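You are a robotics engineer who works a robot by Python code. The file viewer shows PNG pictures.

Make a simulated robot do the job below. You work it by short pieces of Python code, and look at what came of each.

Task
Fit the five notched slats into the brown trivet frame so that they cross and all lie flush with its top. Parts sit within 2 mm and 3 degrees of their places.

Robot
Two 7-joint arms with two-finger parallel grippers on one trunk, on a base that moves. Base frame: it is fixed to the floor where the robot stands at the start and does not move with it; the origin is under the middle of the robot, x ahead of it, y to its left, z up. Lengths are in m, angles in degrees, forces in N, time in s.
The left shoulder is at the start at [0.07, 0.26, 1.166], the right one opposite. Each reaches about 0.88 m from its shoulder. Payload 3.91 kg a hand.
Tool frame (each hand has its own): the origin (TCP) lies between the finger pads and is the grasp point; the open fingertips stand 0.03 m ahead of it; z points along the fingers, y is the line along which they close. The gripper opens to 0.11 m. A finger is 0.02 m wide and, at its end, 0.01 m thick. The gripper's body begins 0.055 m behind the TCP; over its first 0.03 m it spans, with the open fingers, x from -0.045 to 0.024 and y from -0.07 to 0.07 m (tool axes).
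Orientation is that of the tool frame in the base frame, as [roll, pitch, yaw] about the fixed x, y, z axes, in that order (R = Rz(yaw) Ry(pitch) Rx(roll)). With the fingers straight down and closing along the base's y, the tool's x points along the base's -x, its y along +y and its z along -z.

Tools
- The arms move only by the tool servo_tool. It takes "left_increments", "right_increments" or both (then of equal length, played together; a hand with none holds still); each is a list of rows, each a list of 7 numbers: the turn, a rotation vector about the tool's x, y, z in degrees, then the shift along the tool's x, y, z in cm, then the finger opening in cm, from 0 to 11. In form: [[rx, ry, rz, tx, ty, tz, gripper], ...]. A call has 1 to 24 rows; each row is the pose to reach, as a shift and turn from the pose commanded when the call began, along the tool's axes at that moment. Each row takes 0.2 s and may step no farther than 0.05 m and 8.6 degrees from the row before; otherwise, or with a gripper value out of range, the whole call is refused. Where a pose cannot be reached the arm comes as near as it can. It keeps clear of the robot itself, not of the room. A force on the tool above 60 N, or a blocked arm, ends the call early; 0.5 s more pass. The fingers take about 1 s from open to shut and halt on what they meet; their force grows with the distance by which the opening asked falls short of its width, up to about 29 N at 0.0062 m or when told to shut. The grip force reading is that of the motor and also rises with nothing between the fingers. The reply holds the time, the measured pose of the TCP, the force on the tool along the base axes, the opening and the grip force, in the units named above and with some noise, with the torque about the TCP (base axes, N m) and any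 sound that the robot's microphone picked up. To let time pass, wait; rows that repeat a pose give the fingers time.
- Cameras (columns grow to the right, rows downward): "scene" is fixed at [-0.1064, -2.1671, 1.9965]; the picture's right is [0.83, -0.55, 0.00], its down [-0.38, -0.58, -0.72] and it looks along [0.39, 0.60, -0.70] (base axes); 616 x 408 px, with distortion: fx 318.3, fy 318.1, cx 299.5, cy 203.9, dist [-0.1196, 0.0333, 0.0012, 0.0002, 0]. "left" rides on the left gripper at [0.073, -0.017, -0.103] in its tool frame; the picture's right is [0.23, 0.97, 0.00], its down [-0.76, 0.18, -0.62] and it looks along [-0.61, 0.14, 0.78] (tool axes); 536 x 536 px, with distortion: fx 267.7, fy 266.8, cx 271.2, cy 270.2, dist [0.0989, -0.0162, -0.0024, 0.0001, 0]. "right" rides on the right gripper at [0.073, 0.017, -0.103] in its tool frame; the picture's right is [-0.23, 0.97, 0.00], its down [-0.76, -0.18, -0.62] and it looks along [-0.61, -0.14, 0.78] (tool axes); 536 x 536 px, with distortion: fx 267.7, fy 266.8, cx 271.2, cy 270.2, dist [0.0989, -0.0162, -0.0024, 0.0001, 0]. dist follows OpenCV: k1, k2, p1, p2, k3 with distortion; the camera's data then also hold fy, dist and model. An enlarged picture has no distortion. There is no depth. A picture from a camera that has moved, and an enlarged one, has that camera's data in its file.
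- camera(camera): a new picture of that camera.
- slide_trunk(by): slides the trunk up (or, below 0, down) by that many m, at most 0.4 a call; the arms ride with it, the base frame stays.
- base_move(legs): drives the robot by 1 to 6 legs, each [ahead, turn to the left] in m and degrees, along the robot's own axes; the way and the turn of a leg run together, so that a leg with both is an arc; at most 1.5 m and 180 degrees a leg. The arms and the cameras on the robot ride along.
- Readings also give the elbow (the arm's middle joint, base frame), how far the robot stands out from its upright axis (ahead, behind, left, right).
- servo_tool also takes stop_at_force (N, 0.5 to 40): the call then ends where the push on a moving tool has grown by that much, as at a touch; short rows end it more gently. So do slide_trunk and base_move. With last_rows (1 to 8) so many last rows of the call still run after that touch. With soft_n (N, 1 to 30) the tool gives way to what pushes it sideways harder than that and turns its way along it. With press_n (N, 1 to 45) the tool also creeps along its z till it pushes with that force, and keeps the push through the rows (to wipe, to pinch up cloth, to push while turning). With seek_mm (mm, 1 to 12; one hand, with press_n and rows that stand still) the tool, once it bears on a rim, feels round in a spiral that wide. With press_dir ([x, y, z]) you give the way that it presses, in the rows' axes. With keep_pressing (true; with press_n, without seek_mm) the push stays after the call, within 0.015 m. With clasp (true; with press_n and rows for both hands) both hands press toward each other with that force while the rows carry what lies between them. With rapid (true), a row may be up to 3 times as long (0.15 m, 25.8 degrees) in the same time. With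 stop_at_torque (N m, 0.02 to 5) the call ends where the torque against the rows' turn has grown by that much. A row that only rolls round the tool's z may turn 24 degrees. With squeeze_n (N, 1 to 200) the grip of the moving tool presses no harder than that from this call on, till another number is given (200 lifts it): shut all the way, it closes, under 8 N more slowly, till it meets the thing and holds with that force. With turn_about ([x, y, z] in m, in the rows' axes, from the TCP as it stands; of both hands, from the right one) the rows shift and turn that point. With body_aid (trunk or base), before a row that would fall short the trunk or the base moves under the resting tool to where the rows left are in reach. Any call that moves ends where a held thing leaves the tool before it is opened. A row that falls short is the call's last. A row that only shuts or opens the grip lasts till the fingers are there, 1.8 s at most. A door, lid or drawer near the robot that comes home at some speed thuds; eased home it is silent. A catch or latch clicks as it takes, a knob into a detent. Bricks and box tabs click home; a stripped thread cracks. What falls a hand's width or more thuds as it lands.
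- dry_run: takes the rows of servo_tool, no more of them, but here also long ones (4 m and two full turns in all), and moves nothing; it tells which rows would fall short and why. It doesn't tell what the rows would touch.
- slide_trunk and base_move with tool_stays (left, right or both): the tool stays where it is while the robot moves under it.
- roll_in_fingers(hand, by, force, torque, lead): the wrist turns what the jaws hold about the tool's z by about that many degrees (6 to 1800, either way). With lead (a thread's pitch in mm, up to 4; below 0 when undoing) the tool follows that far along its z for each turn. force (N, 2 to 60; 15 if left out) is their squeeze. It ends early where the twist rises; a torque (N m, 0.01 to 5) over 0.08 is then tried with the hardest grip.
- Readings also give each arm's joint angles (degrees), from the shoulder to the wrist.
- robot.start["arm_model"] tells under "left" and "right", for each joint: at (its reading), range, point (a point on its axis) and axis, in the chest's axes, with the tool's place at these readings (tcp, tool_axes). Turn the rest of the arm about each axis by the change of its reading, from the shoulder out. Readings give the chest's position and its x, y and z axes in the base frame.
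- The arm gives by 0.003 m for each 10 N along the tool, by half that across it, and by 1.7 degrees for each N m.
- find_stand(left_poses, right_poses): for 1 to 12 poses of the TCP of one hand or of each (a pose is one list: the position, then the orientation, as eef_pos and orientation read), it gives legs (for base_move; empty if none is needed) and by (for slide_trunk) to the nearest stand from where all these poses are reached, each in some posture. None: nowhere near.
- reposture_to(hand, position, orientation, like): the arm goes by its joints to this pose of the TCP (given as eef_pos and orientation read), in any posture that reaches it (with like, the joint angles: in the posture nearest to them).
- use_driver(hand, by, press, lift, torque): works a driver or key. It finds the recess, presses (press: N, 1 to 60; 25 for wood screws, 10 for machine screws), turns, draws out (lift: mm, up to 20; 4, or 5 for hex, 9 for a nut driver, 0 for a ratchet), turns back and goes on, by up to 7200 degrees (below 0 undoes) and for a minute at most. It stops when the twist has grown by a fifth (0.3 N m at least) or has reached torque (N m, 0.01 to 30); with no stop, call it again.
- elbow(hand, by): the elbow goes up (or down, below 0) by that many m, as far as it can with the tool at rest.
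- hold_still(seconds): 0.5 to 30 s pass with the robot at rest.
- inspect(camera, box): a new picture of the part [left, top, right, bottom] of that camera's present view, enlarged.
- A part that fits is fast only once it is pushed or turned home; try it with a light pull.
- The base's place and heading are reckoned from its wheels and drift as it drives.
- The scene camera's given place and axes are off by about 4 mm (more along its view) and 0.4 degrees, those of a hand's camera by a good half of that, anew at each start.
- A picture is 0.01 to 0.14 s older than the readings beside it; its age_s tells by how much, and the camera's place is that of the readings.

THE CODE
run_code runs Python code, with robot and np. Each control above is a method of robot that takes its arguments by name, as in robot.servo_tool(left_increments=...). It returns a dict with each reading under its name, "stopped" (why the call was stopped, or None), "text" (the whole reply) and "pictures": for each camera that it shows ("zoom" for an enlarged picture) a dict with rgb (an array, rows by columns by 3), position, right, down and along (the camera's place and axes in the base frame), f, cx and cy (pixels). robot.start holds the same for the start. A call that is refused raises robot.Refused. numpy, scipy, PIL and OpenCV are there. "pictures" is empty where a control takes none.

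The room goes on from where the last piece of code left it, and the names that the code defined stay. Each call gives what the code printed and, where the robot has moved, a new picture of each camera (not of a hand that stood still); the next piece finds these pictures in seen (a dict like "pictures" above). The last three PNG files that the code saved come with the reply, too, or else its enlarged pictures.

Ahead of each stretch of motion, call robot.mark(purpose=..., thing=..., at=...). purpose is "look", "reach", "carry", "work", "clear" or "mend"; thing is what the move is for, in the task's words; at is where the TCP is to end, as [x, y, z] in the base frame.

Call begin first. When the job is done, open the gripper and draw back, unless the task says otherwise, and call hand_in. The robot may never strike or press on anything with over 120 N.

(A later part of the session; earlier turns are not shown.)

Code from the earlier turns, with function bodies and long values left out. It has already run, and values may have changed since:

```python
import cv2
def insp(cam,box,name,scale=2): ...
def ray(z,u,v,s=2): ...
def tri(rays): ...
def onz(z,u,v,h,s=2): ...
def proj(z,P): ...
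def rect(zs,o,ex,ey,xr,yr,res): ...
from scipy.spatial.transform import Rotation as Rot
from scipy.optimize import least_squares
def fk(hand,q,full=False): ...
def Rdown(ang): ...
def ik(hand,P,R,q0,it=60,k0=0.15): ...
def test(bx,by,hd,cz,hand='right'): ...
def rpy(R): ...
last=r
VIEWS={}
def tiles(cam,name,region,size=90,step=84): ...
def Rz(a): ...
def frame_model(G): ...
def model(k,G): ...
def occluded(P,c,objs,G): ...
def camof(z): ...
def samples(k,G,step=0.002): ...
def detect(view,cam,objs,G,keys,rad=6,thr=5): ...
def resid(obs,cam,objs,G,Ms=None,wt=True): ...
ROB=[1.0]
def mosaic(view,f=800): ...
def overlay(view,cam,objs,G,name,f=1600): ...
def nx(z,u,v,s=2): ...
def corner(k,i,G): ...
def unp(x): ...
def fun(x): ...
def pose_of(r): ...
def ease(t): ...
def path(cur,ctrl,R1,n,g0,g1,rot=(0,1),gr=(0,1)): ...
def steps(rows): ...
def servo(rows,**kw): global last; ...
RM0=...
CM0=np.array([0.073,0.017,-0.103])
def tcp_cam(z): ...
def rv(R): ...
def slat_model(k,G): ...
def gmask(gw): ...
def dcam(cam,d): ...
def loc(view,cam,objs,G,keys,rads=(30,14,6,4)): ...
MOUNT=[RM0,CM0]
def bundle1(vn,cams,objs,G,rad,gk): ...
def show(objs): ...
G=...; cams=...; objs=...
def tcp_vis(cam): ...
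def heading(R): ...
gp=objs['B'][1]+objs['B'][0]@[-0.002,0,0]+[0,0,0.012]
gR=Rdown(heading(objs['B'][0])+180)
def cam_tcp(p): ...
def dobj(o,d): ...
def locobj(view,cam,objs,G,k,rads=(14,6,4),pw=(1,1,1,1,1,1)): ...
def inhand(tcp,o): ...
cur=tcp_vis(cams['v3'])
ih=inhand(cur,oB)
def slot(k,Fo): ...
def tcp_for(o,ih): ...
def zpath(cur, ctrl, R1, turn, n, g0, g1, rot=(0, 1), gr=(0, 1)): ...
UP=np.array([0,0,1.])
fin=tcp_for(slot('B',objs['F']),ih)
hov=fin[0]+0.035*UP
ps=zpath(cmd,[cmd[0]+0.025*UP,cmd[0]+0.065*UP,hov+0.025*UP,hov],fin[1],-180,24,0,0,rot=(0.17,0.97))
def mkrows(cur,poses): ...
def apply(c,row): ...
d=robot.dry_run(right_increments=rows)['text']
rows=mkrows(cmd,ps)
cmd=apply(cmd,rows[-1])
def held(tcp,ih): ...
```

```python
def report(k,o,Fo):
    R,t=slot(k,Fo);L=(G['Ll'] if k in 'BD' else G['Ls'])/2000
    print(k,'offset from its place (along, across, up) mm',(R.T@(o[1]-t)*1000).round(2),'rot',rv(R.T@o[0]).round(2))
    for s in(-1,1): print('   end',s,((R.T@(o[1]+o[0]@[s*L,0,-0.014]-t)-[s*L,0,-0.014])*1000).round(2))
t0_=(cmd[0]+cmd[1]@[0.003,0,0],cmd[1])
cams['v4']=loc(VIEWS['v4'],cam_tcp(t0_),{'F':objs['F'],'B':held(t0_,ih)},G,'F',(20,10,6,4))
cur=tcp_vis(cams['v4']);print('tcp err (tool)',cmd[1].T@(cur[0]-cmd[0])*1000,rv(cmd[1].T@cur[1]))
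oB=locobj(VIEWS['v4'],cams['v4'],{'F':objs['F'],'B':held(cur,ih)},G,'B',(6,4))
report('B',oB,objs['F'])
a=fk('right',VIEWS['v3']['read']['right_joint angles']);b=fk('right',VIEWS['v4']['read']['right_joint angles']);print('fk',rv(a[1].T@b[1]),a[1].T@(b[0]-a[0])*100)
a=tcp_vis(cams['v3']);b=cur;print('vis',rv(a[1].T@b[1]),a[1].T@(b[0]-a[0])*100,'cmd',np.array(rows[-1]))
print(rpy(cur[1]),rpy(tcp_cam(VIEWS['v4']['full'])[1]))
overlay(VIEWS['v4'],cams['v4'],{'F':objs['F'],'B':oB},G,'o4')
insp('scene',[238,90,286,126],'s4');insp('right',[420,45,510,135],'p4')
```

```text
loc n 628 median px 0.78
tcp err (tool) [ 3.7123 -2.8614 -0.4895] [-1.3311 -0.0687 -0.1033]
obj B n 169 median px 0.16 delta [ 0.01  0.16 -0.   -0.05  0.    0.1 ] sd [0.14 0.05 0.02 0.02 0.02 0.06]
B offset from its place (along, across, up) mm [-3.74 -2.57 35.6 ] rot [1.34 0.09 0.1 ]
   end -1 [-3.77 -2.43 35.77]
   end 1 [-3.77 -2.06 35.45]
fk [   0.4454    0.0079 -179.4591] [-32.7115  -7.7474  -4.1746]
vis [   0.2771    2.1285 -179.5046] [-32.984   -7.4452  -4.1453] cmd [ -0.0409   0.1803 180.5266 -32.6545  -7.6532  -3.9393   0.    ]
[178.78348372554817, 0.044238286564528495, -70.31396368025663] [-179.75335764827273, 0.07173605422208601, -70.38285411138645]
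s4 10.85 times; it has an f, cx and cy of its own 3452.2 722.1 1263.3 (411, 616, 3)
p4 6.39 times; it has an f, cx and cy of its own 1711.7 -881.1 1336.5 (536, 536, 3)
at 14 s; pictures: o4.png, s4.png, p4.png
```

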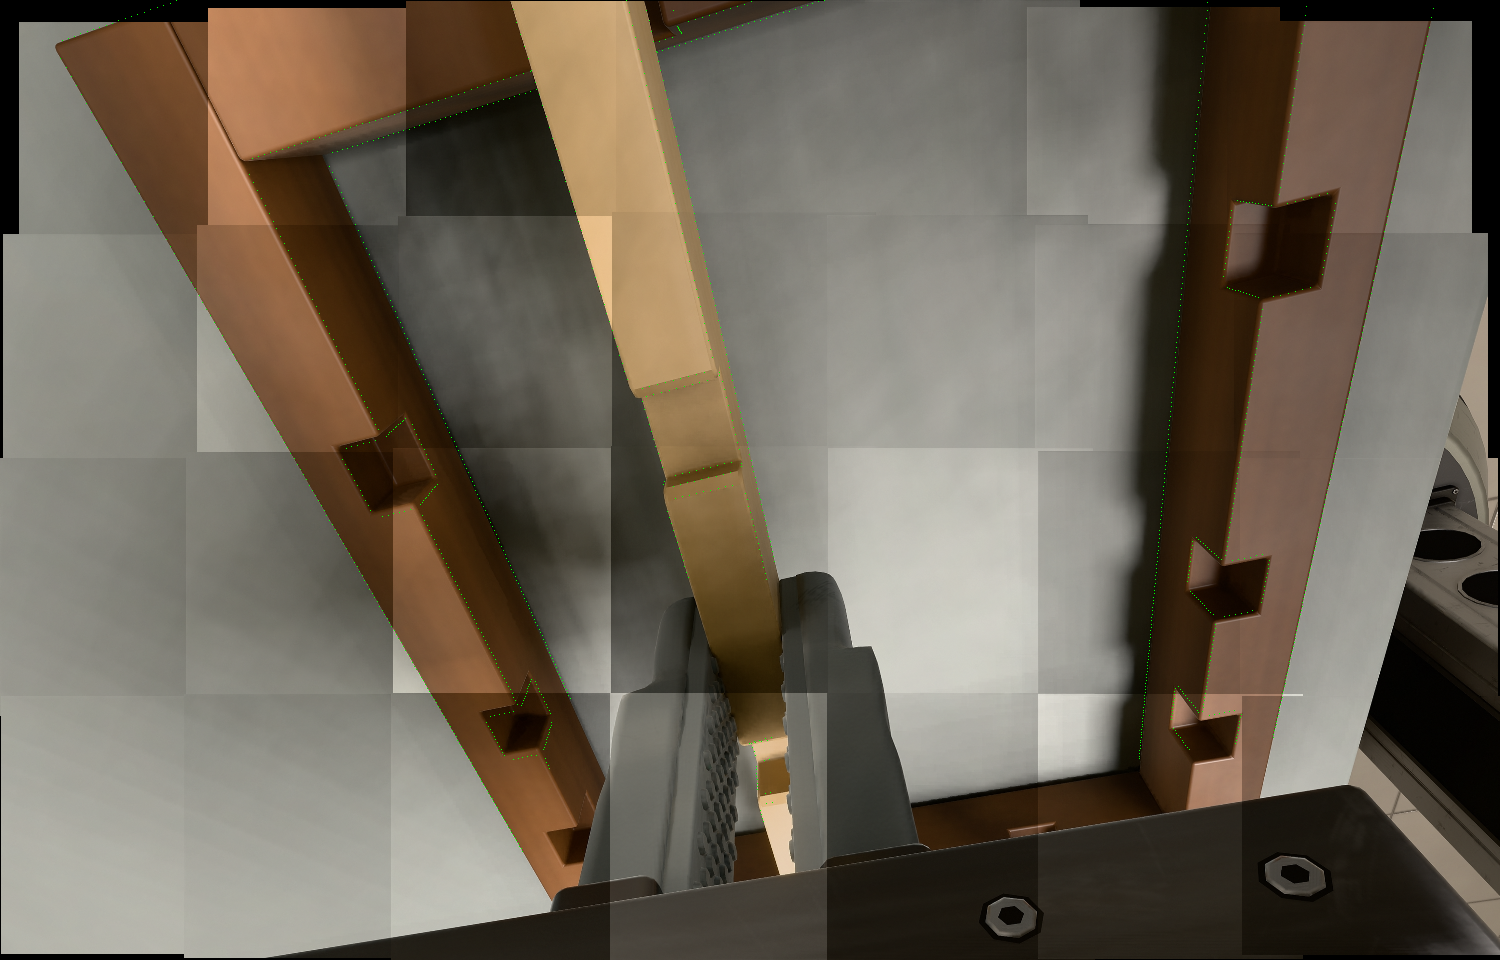

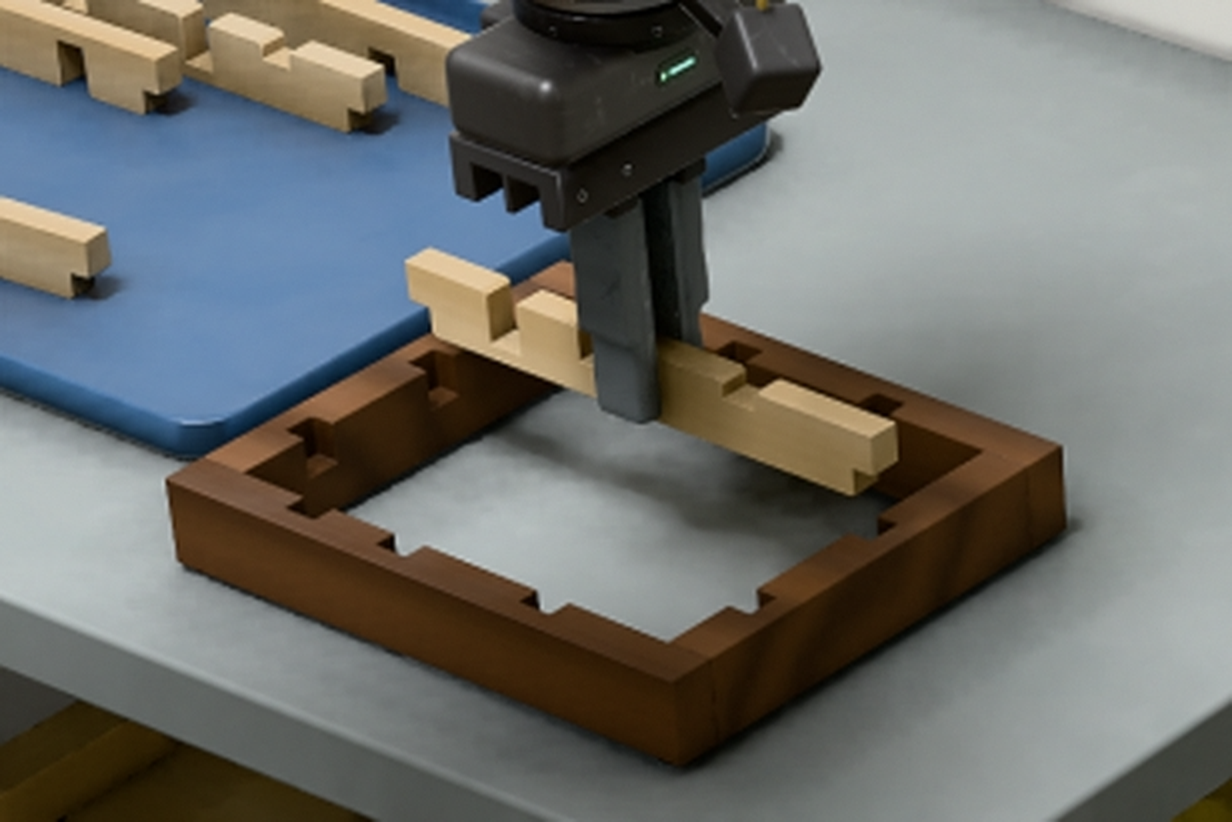

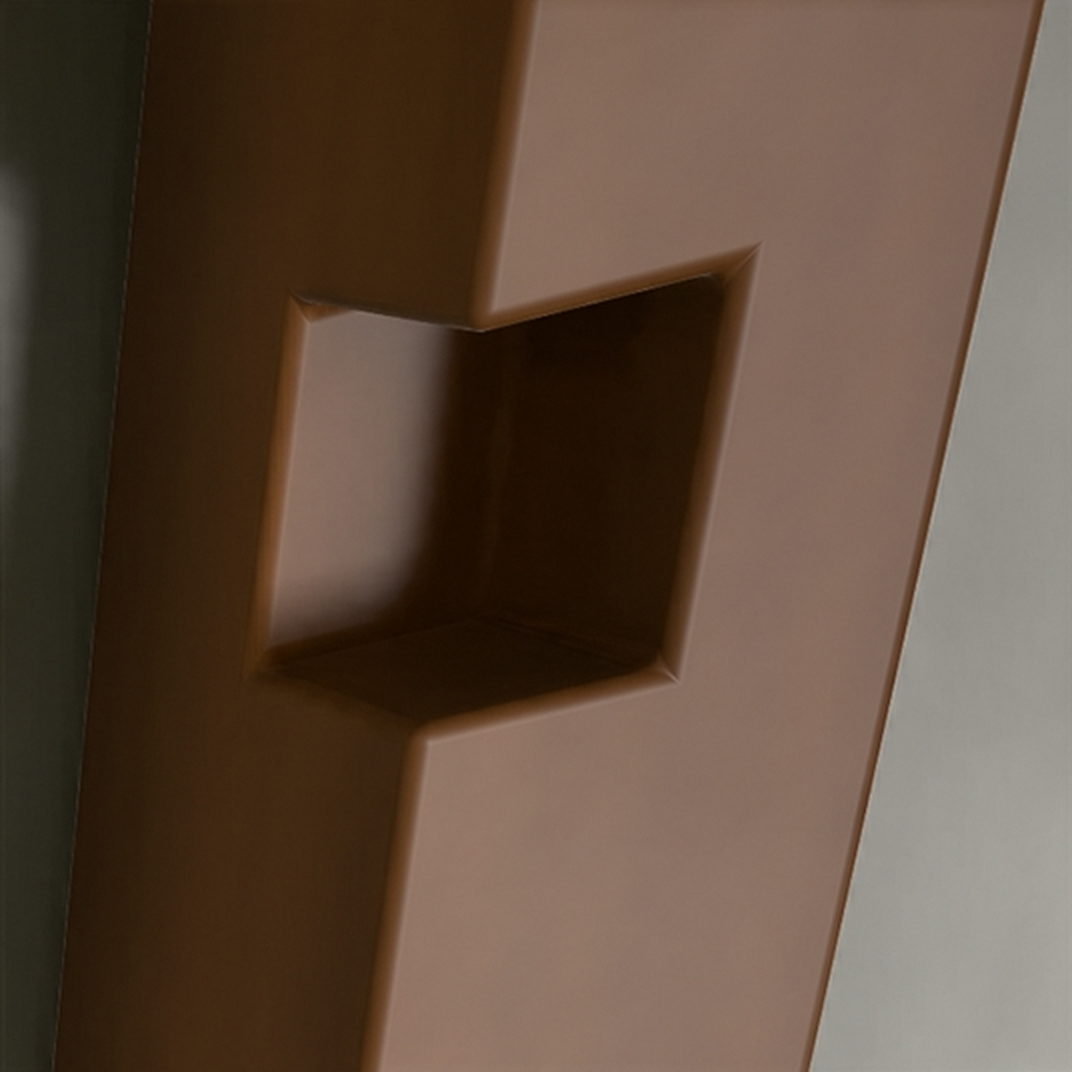

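```python
src3='''
RAD={'F':0.0009,'S':0.0006}
def convex(k,G):
    E,W,B=model(k,G);N=np.zeros((len(E),2,3));I3=np.eye(3)
    for i,(p,q) in enumerate(E):
        d=np.abs(q-p)
        if (d>1e-9).sum()!=1:continue
        a,b=[j for j in range(3) if d[j]<=1e-9];m=(p+q)/2+(q-p)*0.013
        oc=[(s,t) for s in(-1,1) for t in(-1,1) if (((m+2e-4*(s*I3[a]+t*I3[b]))>B[:,0]).all(1)&((m+2e-4*(s*I3[a]+t*I3[b]))<B[:,1]).all(1)).any()]
        if len(oc)==1:N[i]=[-oc[0][0]*I3[a],-oc[0][1]*I3[b]]
    return N
def detect(view,cam,objs,G,keys,rad=6,thr=3):
    Rc,c=cam;obs=[]
    for k in keys:
        R,t=objs[k];E,W,_=model(k,G);I,S=samples(k,G,0.002 if view['cam']=='scene' else 0.001)
        P=(E[I,0]+S[:,None]*(E[I,1]-E[I,0]))@R.T+t;T=(E[I,1]-E[I,0])@R.T;ln=np.linalg.norm(T,axis=1);T/=ln[:,None]
        vis=~occluded(P,c,objs,G)
        N=convex(k,G)[I]@R.T;vd=c-P;sil=(N[:,0]*vd).sum(1)*(N[:,1]*vd).sum(1)<0
        m=np.cross(vd,T);m/=np.linalg.norm(m,axis=1)[:,None];md=(m*N.sum(1)).sum(1)
        P2=P-(sil*RAD['F' if k=='F' else 'S']*(abs(md)-1)*np.sign(md))[:,None]*m
        Wi=W[I]*np.where(sil|(abs(N).sum((1,2))==0),1,0.4)*np.minimum(1,(0.02/ln)**0.35)
        pc=(P-c)@Rc;qc=(P+1e-4*T-c)@Rc;vis&=pc[:,2]>0.02;p2=(P2-c)@Rc;x2=p2[:,:2]/p2[:,2:]
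        x=pc[:,:2]/pc[:,2:];tg=qc[:,:2]/qc[:,2:]-x;tg/=np.linalg.norm(tg,axis=1)[:,None];nr=np.stack([-tg[:,1],tg[:,0]],1)
        if 'mask' in view: vis&=view['mask'](x)
        for z in view['tiles']:
            hh,ww=z['rgb'].shape[:2];uv=x2*z['f']+[z['cx'],z['cy']];mg=rad+5
            j=np.where(vis&(uv[:,0]>mg)&(uv[:,0]<ww-mg)&(uv[:,1]>mg)&(uv[:,1]<hh-mg))[0]
            if not len(j):continue
            o=np.arange(-rad-1,rad+1.01,0.5);im=z['rgb'].astype('float32');pr=0;al=(-1,0,1) if view['cam']=='scene' else (-3,-1.5,0,1.5,3)
            for a in al:
                g=(uv[j,None]+o[None,:,None]*nr[j,None]+a*tg[j,None]).astype('float32')
                pr=pr+cv2.remap(im,g[...,0],g[...,1],cv2.INTER_CUBIC)/len(al)
            gr=np.linalg.norm(pr[:,4:]-pr[:,:-4],axis=2)/2;oo=o[2:-2]
            sc=gr*np.exp(-0.5*(oo/(0.6*rad))**2)
            pk=np.zeros_like(gr,bool);pk[:,1:-1]=(gr[:,1:-1]>=gr[:,:-2])&(gr[:,1:-1]>gr[:,2:])
            m=np.argmax(sc*pk,1);ar=np.arange(len(j));ok=pk[ar,m]&(gr[ar,m]>thr);m=np.clip(m,1,len(oo)-2)
            a,b,cc=gr[ar,m-1],gr[ar,m],gr[ar,m+1];off=oo[m]+0.25*(a-cc)/np.minimum(a-2*b+cc,-1e-6)
            jj=j[ok]
            if len(jj):obs.append((k,I[jj],S[jj],x[jj]+nr[jj]*off[ok,None]/z['f'],nr[jj],Wi[jj]*np.minimum(1,b[ok]/12)))
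    out={}
    for k in keys:
        o=[x for x in obs if x[0]==k]
        if o: out[k]=[np.concatenate([x[i] for x in o]) for i in range(1,6)]
    return out
def loc(view,cam,objs,G,keys,rads=(30,20,12,8,6,4),hold=None):
    R0=camof(view['full'])[0]@RM0.T@MOUNT[0]
    for rad in rads:
        ob=dict(objs)
        if hold: ob[hold[0]]=held(tcp_vis(cam),hold[1])
        obs=detect(view,cam,ob,G,keys,rad);ROB[0]=rad/4;Ms={k:model(k,G)[0] for k in keys}
        s=least_squares(lambda d:np.r_[resid(obs,dcam(cam,d),objs,G,Ms),rv(dcam(cam,d)[0]@R0.T)*rad*3],np.zeros(6));cam=dcam(cam,s.x)
    e=resid(obs,cam,objs,G,wt=False);w=np.concatenate([o[4] for o in obs.values()]);print('loc n',len(e),'median px',np.median(abs(e)).round(2),'strong',np.median(abs(e[w>0.4])).round(2))
    return cam
'''
exec(src3);open('vis.py','a').write(src3)
G.update(Ll=201,Ls=171,w=12,n1=58,n2=18,n3=-44,m1=-42,m2=16,Fu=190,Fv=220,wall=18,pw=13,pl=9,FH=30,pd=14)
cams['v4']=loc(VIEWS['v4'],cam_tcp(t0_),{'F':objs['F']},G,'F',hold=('B',ih))
cur=tcp_vis(cams['v4']);print('tcp err (tool)',cmd[1].T@(cur[0]-cmd[0])*1000,rv(cmd[1].T@cur[1]))
KEYS={'scene0':'ABCDEF','v1':'ABCDEF','v2':'ABCDE','v3':'ACDE','v4':'F'};EXTRA={'v4':{'B':held(cur,ih)}}
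def bundle1(vn,cams,objs,G,rad,gk):
    obs={n:detect(VIEWS[n],cams[n],{**objs,**EXTRA.get(n,{})},G,KEYS[n],rad if n!='scene0' else 3) for n in vn};ROB[0]=rad/5
    def unp(x):
        cs={n:dcam(cams[n],x[6*i:6*i+6]) for i,n in enumerate(vn)};y=x[6*len(vn):]
        ob={k:(Rz(y[3*i+2])@objs[k][0],objs[k][1]+np.array([y[3*i],y[3*i+1],y[18+(k=='F')]])/1000) for i,k in enumerate('ABCDEF')}
        g=dict(G);g.update({k:G[k]+y[20+i] for i,k in enumerate(gk)});return cs,ob,g
    def fun(x):
        cs,ob,g=unp(x);Ms={k:model(k,g)[0] for k in ob};r=[x*0.01]
        for n in vn:
            r.append(resid(obs[n],cs[n],ob,g,Ms)*0.5);c0=camof(VIEWS[n]['full']);sg=(.4,4) if n=='scene0' else (.25,2.3)
            r+=[rv(cs[n][0]@c0[0].T)/sg[0],(cs[n][1]-c0[1])*1000/sg[1]]
        return np.concatenate(r)
    s=least_squares(fun,np.zeros(6*len(vn)+20+len(gk)),max_nfev=25);cs,ob,g=unp(s.x)
    for n in vn:
        e=resid(obs[n],cs[n],ob,g,wt=False);c0=camof(VIEWS[n]['full']);w=np.concatenate([o[4] for o in obs[n].values()])
        Rt=c0[0]@RM0.T
        print(n,len(e),np.median(abs(e[w>0.4])).round(2),Rt.T@rv(cs[n][0]@c0[0].T),Rt.T@(cs[n][1]-c0[1])*1000)
    return {**cams,**cs},ob,g
for rad in (7,4): cams,objs,G=bundle1(list(KEYS),cams,objs,G,rad,[k for k in G if k!='Fv'])
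show(objs);print({k:round(float(v),2) for k,v in G.items()})
cur=tcp_vis(cams['v4']);print('tcp err (tool)',cmd[1].T@(cur[0]-cmd[0])*1000,rv(cmd[1].T@cur[1]))
oB3=locobj(VIEWS['v3'],cams['v3'],objs,G,'B');ih=inhand(tcp_vis(cams['v3']),oB3);print(ih[1]*1000,rpy(ih[0]))
oB=locobj(VIEWS['v4'],cams['v4'],{'F':objs['F'],'B':held(cur,ih)},G,'B',(6,4))
report('B',oB,objs['F'])
overlay(VIEWS['v4'],cams['v4'],{'F':objs['F'],'B':oB},G,'o4')
```

```text
loc n 1416 median px 0.5 strong 0.15
tcp err (tool) [ 3.3294 -0.068  -0.4602] [ 0.1477 -0.0673 -0.0974]
scene0 11465 0.1 [0.3211 0.1673 0.3916] [ 3.6751 -4.6764  3.065 ]
v1 7652 0.11 [-0.0019  0.0627 -0.1193] [ 1.8661 -1.6251 -0.4338]
v2 3452 0.08 [ 0.0152  0.0107 -0.0587] [0.9581 0.0942 0.8835]
v3 1486 0.11 [ 0.0988  0.0507 -0.1068] [ 2.6118  0.903  -0.7509]
v4 1398 0.14 [ 0.0353  0.0369 -0.0813] [ 3.9828 -1.0661  1.0282]
scene0 11449 0.09 [0.319  0.1679 0.3936] [ 3.6082 -4.7969  3.2376]
v1 7776 0.08 [-0.0167  0.0637 -0.1262] [ 1.8283 -1.7664 -0.4429]
v2 3530 0.07 [-0.0079  0.0151 -0.0526] [0.9445 0.0239 0.9017]
v3 1518 0.09 [ 0.0677  0.061  -0.1018] [ 2.5894  0.8385 -0.7683]
v4 1425 0.09 [ 0.0256  0.044  -0.0838] [ 3.8604 -1.1293  0.998 ]
A [685.46  50.74 915.18] [  0.    0.  -64.7]
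B [764.82  58.66 915.18] [  0.     0.   -69.87]
C [773.03 168.46 915.18] [  0.     0.   111.23]
D [823.21 128.29 915.18] [  0.     0.   -69.63]
E [878.47  87.37 915.18] [  0.     0.   -70.91]
F [ 789.57 -275.33  919.27] [ 0.    0.   19.59]
{'Ll': 200.68, 'Ls': 170.7, 'H': 23.94, 'w': 12.0, 'th': 13.86, 'tl': 8.95, 'nw': 12.69, 'n1': 57.97, 'n2': 18.02, 'n3': -43.97, 'm1': -41.94, 'm2': 15.98, 'Fu': 189.97, 'Fv': 220.0, 'wall': 18.09, 'pw': 12.74, 'pl': 8.96, 'FH': 30.05, 'pd': 14.16, 'ch': 1.17}
tcp err (tool) [ 2.2735  1.1237 -1.3484] [ 0.1577 -0.0532 -0.1172]
obj B n 453 median px 0.32 delta [ 0.37  0.    0.04  0.21  0.77 -0.75] sd [0.16 0.06 0.02 0.02 0.02 0.05]
[-1.6533 -0.2013 12.022 ] [-179.79663331637397, 0.21250682146171476, 179.98837868300024]
obj B n 319 median px 0.25 delta [-0.01  0.16 -0.02 -0.03 -0.03  0.09] sd [0.18 0.08 0.02 0.03 0.02 0.06]
B offset from its place (along, across, up) mm [-3.33 -0.12 35.82] rot [-0.08 -0.08  0.1 ]
   end -1 [-3.3  -0.32 35.68]
   end 1 [-3.3   0.04 35.97]
at 14 s; pictures: o4.png
```

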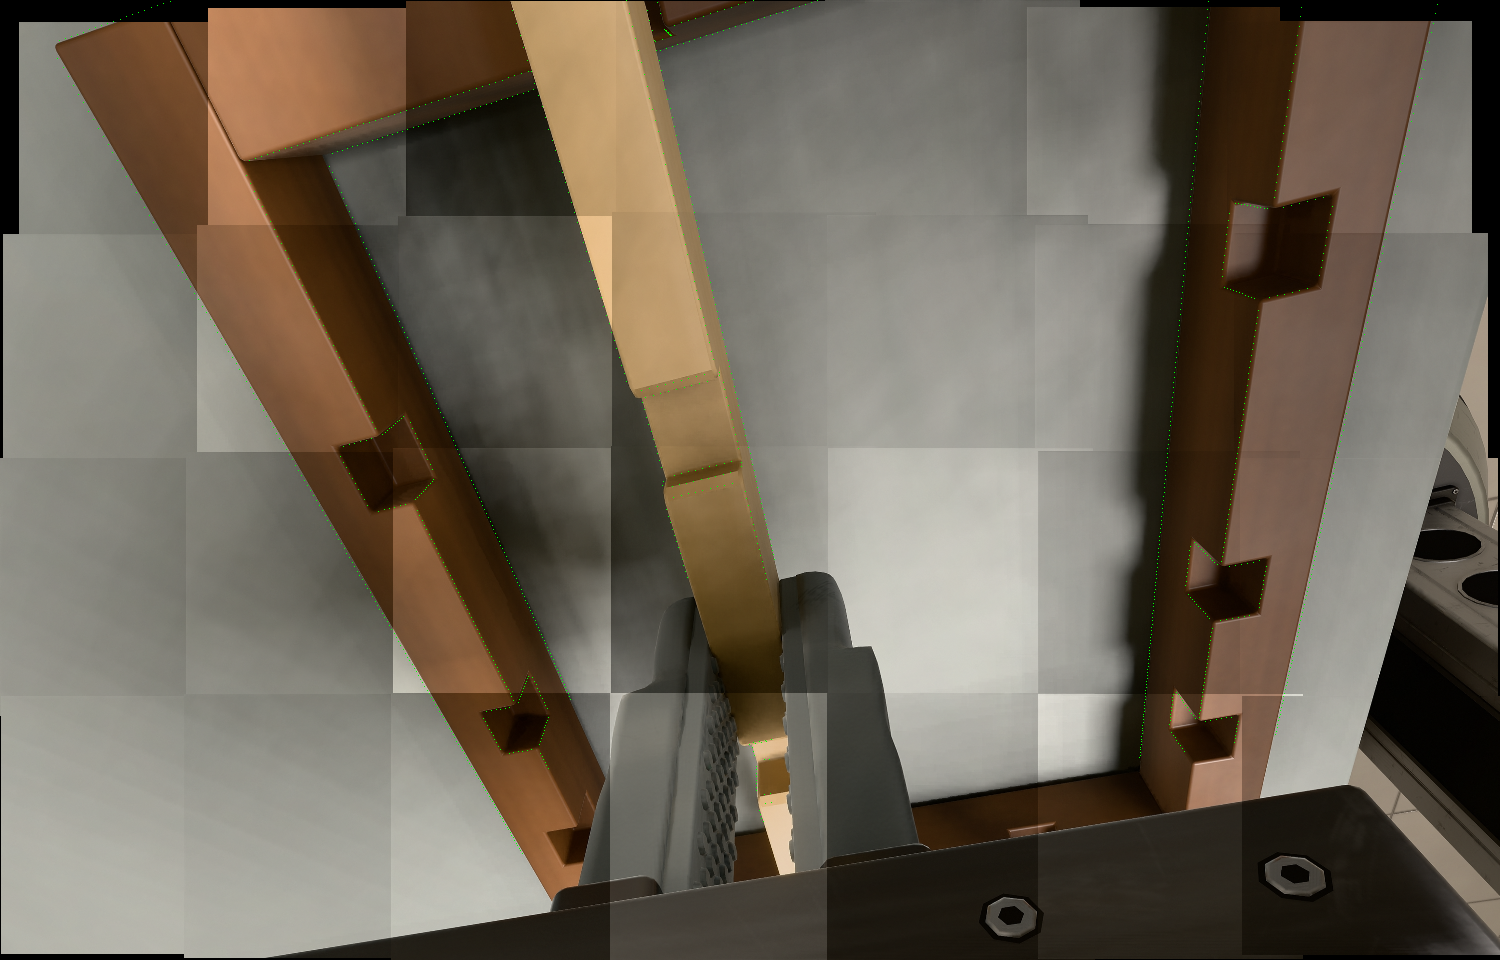

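```python
MOUNT[1]=CM0+np.array([2.6,-0.3,0])/1000
cur=tcp_vis(cams['v4']);ih=inhand(cur,oB);fin=tcp_for(slot('B',objs['F']),ih)
tg=(fin[0]+0.026*UP,fin[1])
rows=mkrows(cur,path(cur,[tg[0]+0.004*UP,tg[0]],tg[1],3,0,0));print(np.array(rows))
r=servo(rows)
def look_frame(name,k,guess,keys='F',region=(20,0,530,315),rads=(20,12,8,6,4),refit=True):
    global ih
    tiles('right',name,list(region),size=110,step=104);V_=VIEWS[name];V_['mask']=gmask(0.012)
    ob={j:objs[j] for j in keys}
    cams[name]=loc(V_,cam_tcp(guess),ob,G,'F',rads,hold=(k,ih));c=tcp_vis(cams[name])
    print('tcp err (tool)',guess[1].T@(c[0]-guess[0])*1000,rv(guess[1].T@c[1]))
    o=locobj(V_,cams[name],{**ob,k:held(c,ih)},G,k,(8,6,4),pw=(3,3,1,1,1,3))
    report(k,o,objs['F']);overlay(V_,cams[name],{**ob,k:o},G,'ov')
    return c,o
prev=cur
cur,oB=look_frame('v5','B',tg)
def cmpfk(n0,n1):
    a=fk('right',VIEWS[n0]['read']['right_joint angles']);b=fk('right',VIEWS[n1]['read']['right_joint angles']);print('fk ',rv(a[1].T@b[1]),a[1].T@(b[0]-a[0])*100)
    a=tcp_vis(cams[n0]);b=tcp_vis(cams[n1]);print('vis',rv(a[1].T@b[1]),a[1].T@(b[0]-a[0])*100)
cmpfk('v4','v5')
```

```text
[[-0.0189  0.0212  0.0257 -0.123   0.0047  0.2314  0.    ]
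 [-0.0567  0.0637  0.0771 -0.3031  0.0123  0.7226  0.    ]
 [-0.0756  0.0849  0.1029 -0.3338  0.0145  0.9824  0.    ]]
time: 15.0
right_eef_pos: [0.8049, -0.2701, 0.957]
right_orientation: [-179.6, 0.0, -70.4]
right_force: [0.0, -0.2, 0.2]
right_ft_torque: [0.02, 0.01, 0.02]
right_width: 0.0109
right_grasp_force: 29.2
right_joint angles: [126.6, 63.8, -132.1, 103.0, -78.1, 12.9, 36.5]
right_elbow: [0.6281, -0.4254, 1.2626]
right joints allow a turn about the tool's z of: [130.0, -210.0]
robot x, y, heading: [0.1959, 0.0362, 20.9]
chest position: [0.1964, 0.036, 1.166]
chest axes: [[0.9315, 0.3636, -0.0001], [-0.3636, 0.9315, 0.0002], [0.0002, -0.0002, 1.0]]
stopped: None
loc n 1277 median px 0.59 strong 0.16
tcp err (tool) [0.221  0.13   1.2175] [ 0.0879 -0.1452 -0.1414]
obj B n 299 median px 0.37 delta [-0.    0.09 -0.02 -0.03 -0.    0.02] sd [0.13 0.07 0.02 0.03 0.02 0.06]
B offset from its place (along, across, up) mm [-0.22  0.11 24.81] rot [-0.09 -0.06  0.12]
   end -1 [-0.21 -0.13 24.71]
   end 1 [-0.21  0.3  24.9 ]
fk  [ 0.0078 -0.0396 -0.0463] [-0.3217  0.0261  1.0734]
vis [ 0.0124 -0.0603 -0.0385] [-0.3116  0.0277  1.1042]
at 15 s; pictures: scene, right, ov.png
```

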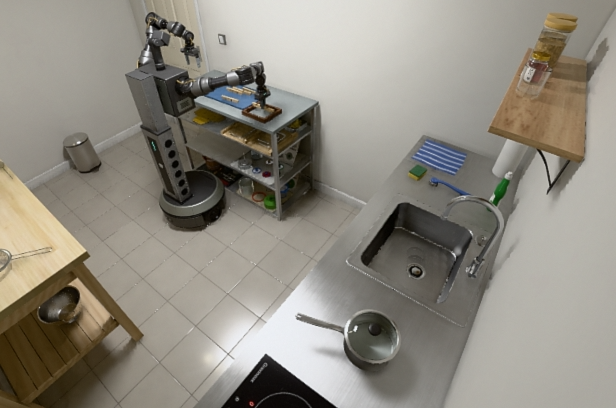

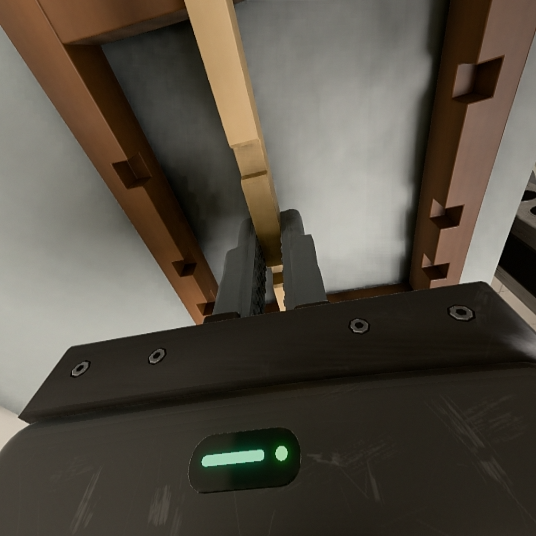

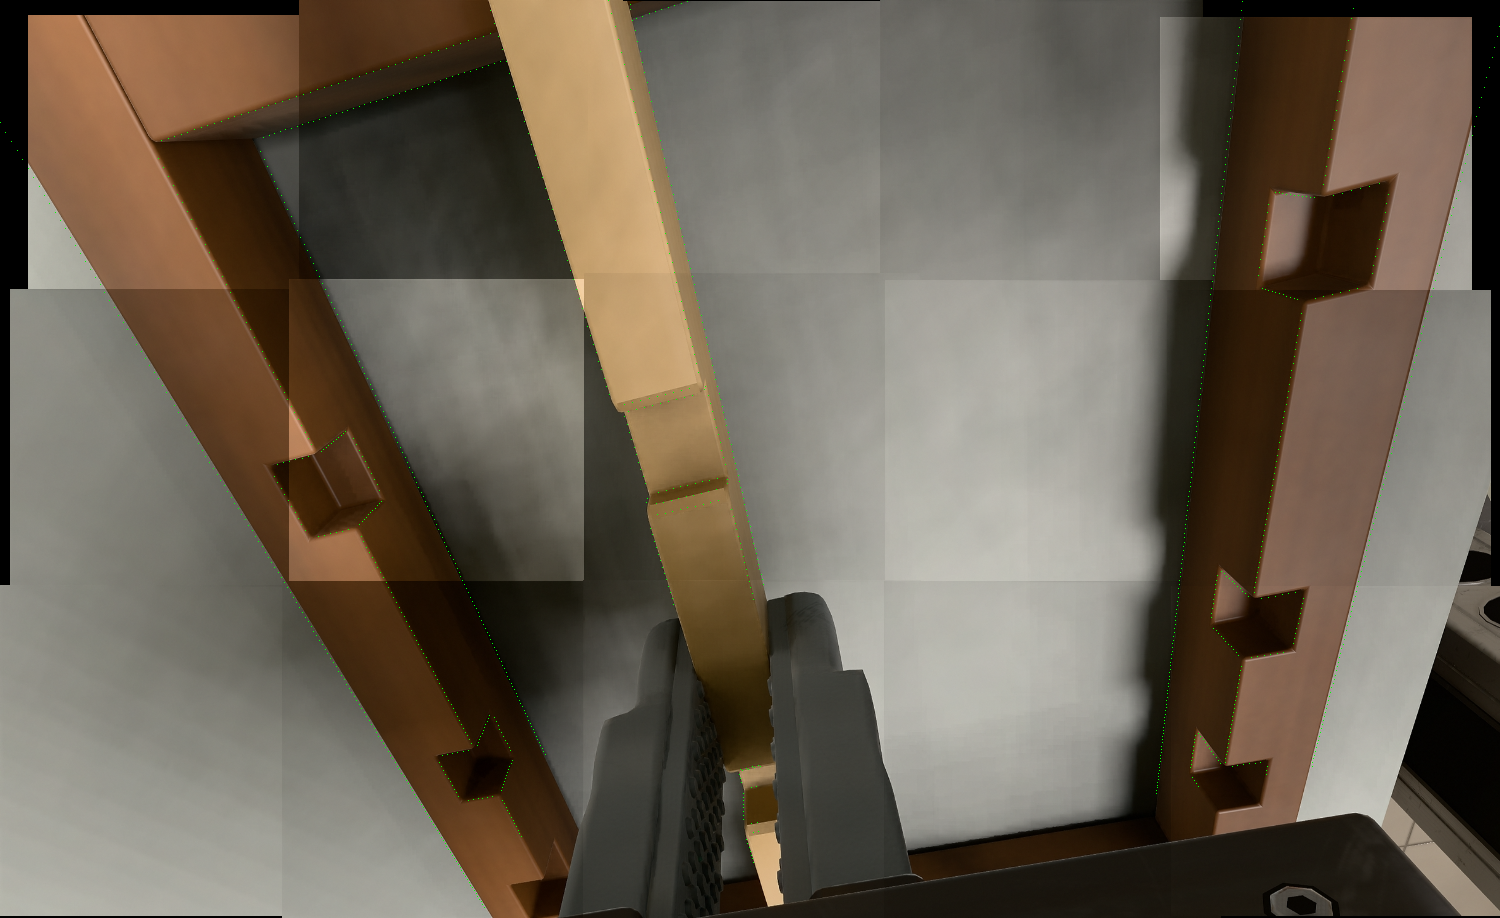

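```python
tg=(fin[0]-0.001*UP,fin[1])
def downrows(cur,tg,n=6):
    ps=[]
    for i in range(1,n+1):
        P=tg[0].copy();P[2]=cur[0][2]+(tg[0][2]-cur[0][2])*i/n;ps.append((P,tg[1],0))
    return mkrows(cur,ps)
rows=downrows(cur,tg,8);print(np.array(rows[-1]))
r=servo(rows,stop_at_force=6)
def fkpose(n0,rd=None):
    rd=rd or last;r0=VIEWS[n0]['read']
    a=fk('right',r0['right_joint angles']);b=fk('right',rd['right_joint angles']);c=tcp_vis(cams[n0])
    dz=rd['chest position'][2]-r0['chest position'][2]
    return c[0]+c[1]@a[1].T@(b[0]-a[0])+UP*(dz if abs(dz)>0.002 else 0),c[1]@Rot.from_matrix(a[1].T@b[1]).as_matrix()
gs=fkpose('v5');report('B',held(gs,ih),objs['F'])
cur,oB=look_frame('v6','B',gs)
```

```text
[-0.0879  0.1452  0.1414 -0.0183  0.0002  2.5783  0.    ]
time: 17.0
right_eef_pos: [0.8053, -0.2703, 0.931]
right_orientation: [180.0, -0.2, -70.8]
right_force: [-0.4, 0.2, -0.9]
right_ft_torque: [-0.02, 0.0, 0.04]
right_width: 0.0109
right_grasp_force: 29.3
right_joint angles: [122.8, 63.7, -132.2, 102.6, -75.4, 10.8, 37.2]
right_elbow: [0.6368, -0.4272, 1.2496]
right joints allow a turn about the tool's z of: [130.0, -210.0]
robot x, y, heading: [0.1959, 0.0362, 20.9]
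chest position: [0.1964, 0.0359, 1.166]
chest axes: [[0.9315, 0.3636, -0.0002], [-0.3636, 0.9315, 0.0003], [0.0003, -0.0002, 1.0]]
stopped: None
B offset from its place (along, across, up) mm [-0.43 -0.39 -0.5 ] rot [ 0.3   0.2  -0.32]
   end -1 [-0.47  0.25 -0.15]
   end 1 [-0.48 -0.88 -0.85]
loc n 954 median px 0.73 strong 0.28
tcp err (tool) [-0.2514  0.3484 -0.0131] [ 0.0357 -0.0168  0.0269]
obj B n 305 median px 0.45 delta [-0.03 -0.3   0.16 -0.08  0.14  0.5 ] sd [0.13 0.08 0.02 0.03 0.02 0.06]
B offset from its place (along, across, up) mm [-0.24  0.09  0.01] rot [ 0.24 -0.12 -0.19]
   end -1 [-0.21  0.48 -0.19]
   end 1 [-0.22 -0.19  0.22]
at 17 s; pictures: scene, right, ov.png
```

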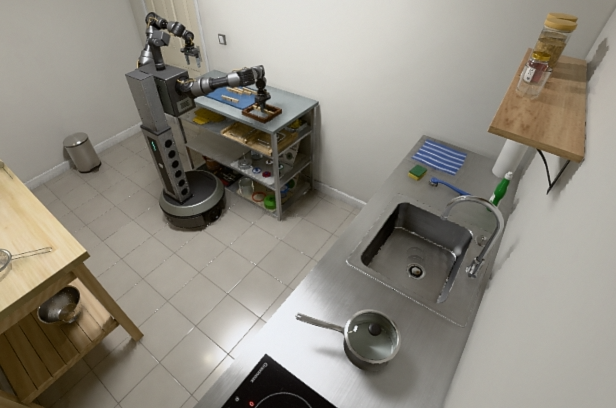

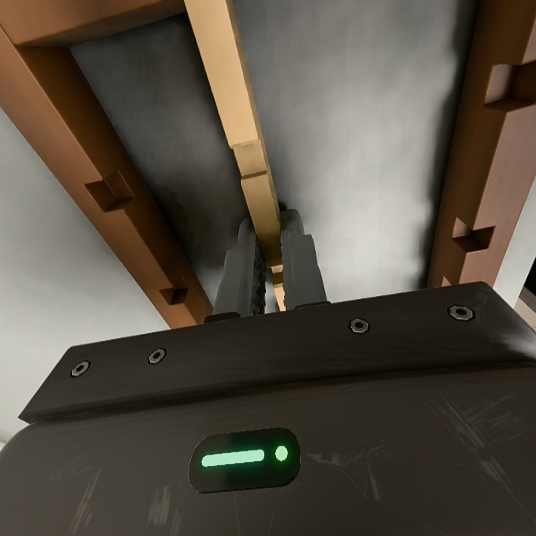

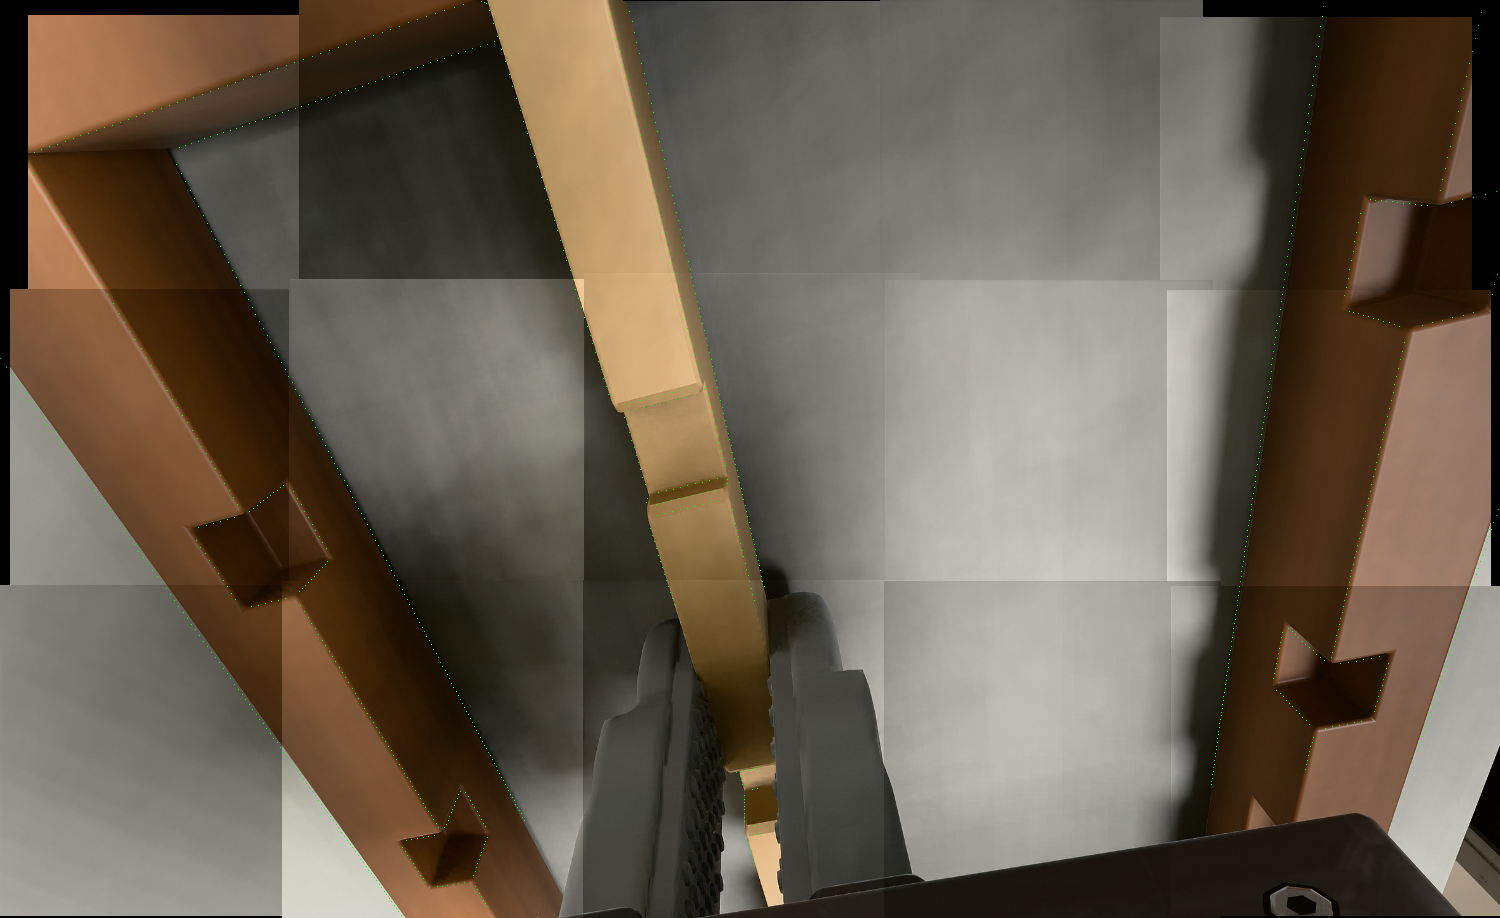

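```python
objs['B']=slot('B',objs['F'])
cmd=((cur[0]+tg[0])/2,tg[1])
def grasp_pose(k,dx,flip):
    R,t=objs[k];return t+R@[dx,0,0]+0.012*UP,Rdown(heading(R)+(180 if flip else 0))
def release(thing):
    robot.mark(purpose='clear',thing=thing,at=[float(x) for x in cmd[0]])
    return servo([[0,0,0,0,0,0,2.3]])
def look_tray(name,guess,keys,gw,region=(60,0,500,310),rads=(30,20,12,8,6,4)):
    tiles('right',name,list(region),size=110,step=104);V_=VIEWS[name];V_['mask']=gmask(gw)
    cams[name]=loc(V_,cam_tcp(guess),objs,G,keys,rads);c=tcp_vis(cams[name])
    print('tcp err (tool)',guess[1].T@(c[0]-guess[0])*1000,rv(guess[1].T@c[1]))
    overlay(V_,cams[name],objs,G,'ov');return c
gp,gR=grasp_pose('D',-0.003,False);pre=gp+0.04*UP
rows=mkrows(cmd,zpath(cmd,[cmd[0]+0.025*UP,cmd[0]+0.06*UP,pre+0.025*UP,pre],gR,0,17,2.3,2.3));print(steps(rows))
d=robot.dry_run(right_increments=rows)['text'];print(d)
if 'every row' in d:
    r=release('first long slat')
    if r['right_width']>0.02:
        robot.mark(purpose='reach',thing='second long slat',at=[float(x) for x in gp])
        r=servo(rows);cmd=apply(cmd,rows[-1])
        cur=look_tray('v7',fkpose('v6'),'CDE',0.023);print('vs cmd',cmd[1].T@(cur[0]-cmd[0])*1000,rv(cmd[1].T@cur[1]))
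        insp('scene',[238,96,286,128],'s7')
```

```text
(np.float64(0.07386629763870875), np.float64(4.189495995648018))
every row is in reach
time: 17.8
right_eef_pos: [0.8067, -0.2695, 0.9309]
right_orientation: [180.0, -0.2, -70.8]
right_force: [-0.4, 0.1, -0.2]
right_mean force: [-0.02, -0.08, -0.32]
right_ft_torque: [-0.02, 0.0, -0.01]
right_width: 0.0233
right_grasp_force: 0.1
right_joint angles: [122.8, 63.7, -132.2, 102.8, -75.4, 10.8, 37.4]
right_elbow: [0.6368, -0.4272, 1.2496]
right joints allow a turn about the tool's z of: [130.0, -210.0]
robot x, y, heading: [0.1959, 0.0362, 20.9]
chest position: [0.1964, 0.036, 1.166]
chest axes: [[0.9315, 0.3636, -0.0002], [-0.3636, 0.9315, 0.0002], [0.0002, -0.0001, 1.0]]
stopped: None
time: 21.5
right_eef_pos: [0.824, 0.1327, 0.9649]
right_orientation: [179.8, -0.4, -69.9]
right_force: [0.3, 0.2, -0.1]
right_ft_torque: [0.0, 0.0, -0.01]
right_width: 0.0233
right_grasp_force: 0.0
right_joint angles: [109.4, 8.2, -119.1, 70.8, -71.8, 26.6, 63.1]
right_elbow: [0.7048, -0.073, 1.275]
right joints allow a turn about the tool's z of: [110.0, -250.0]
robot x, y, heading: [0.1959, 0.0362, 20.9]
chest position: [0.1964, 0.0362, 1.1664]
chest axes: [[0.9315, 0.3636, -0.0002], [-0.3636, 0.9315, 0.0], [0.0002, 0.0, 1.0]]
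stopped: None
loc n 1517 median px 0.26 strong 0.1
tcp err (tool) [-0.0219  0.2263  0.5004] [-0.1527  0.005  -0.0228]
vs cmd [-0.4042 -0.8617  2.5719] [-0.2548  0.3314  0.2013]
s7 12.23 times; it has an f, cx and cy of its own 3893.4 774.5 1347.1 (411, 616, 3)
at 22 s; pictures: scene, right, ov.png, s7.png
```

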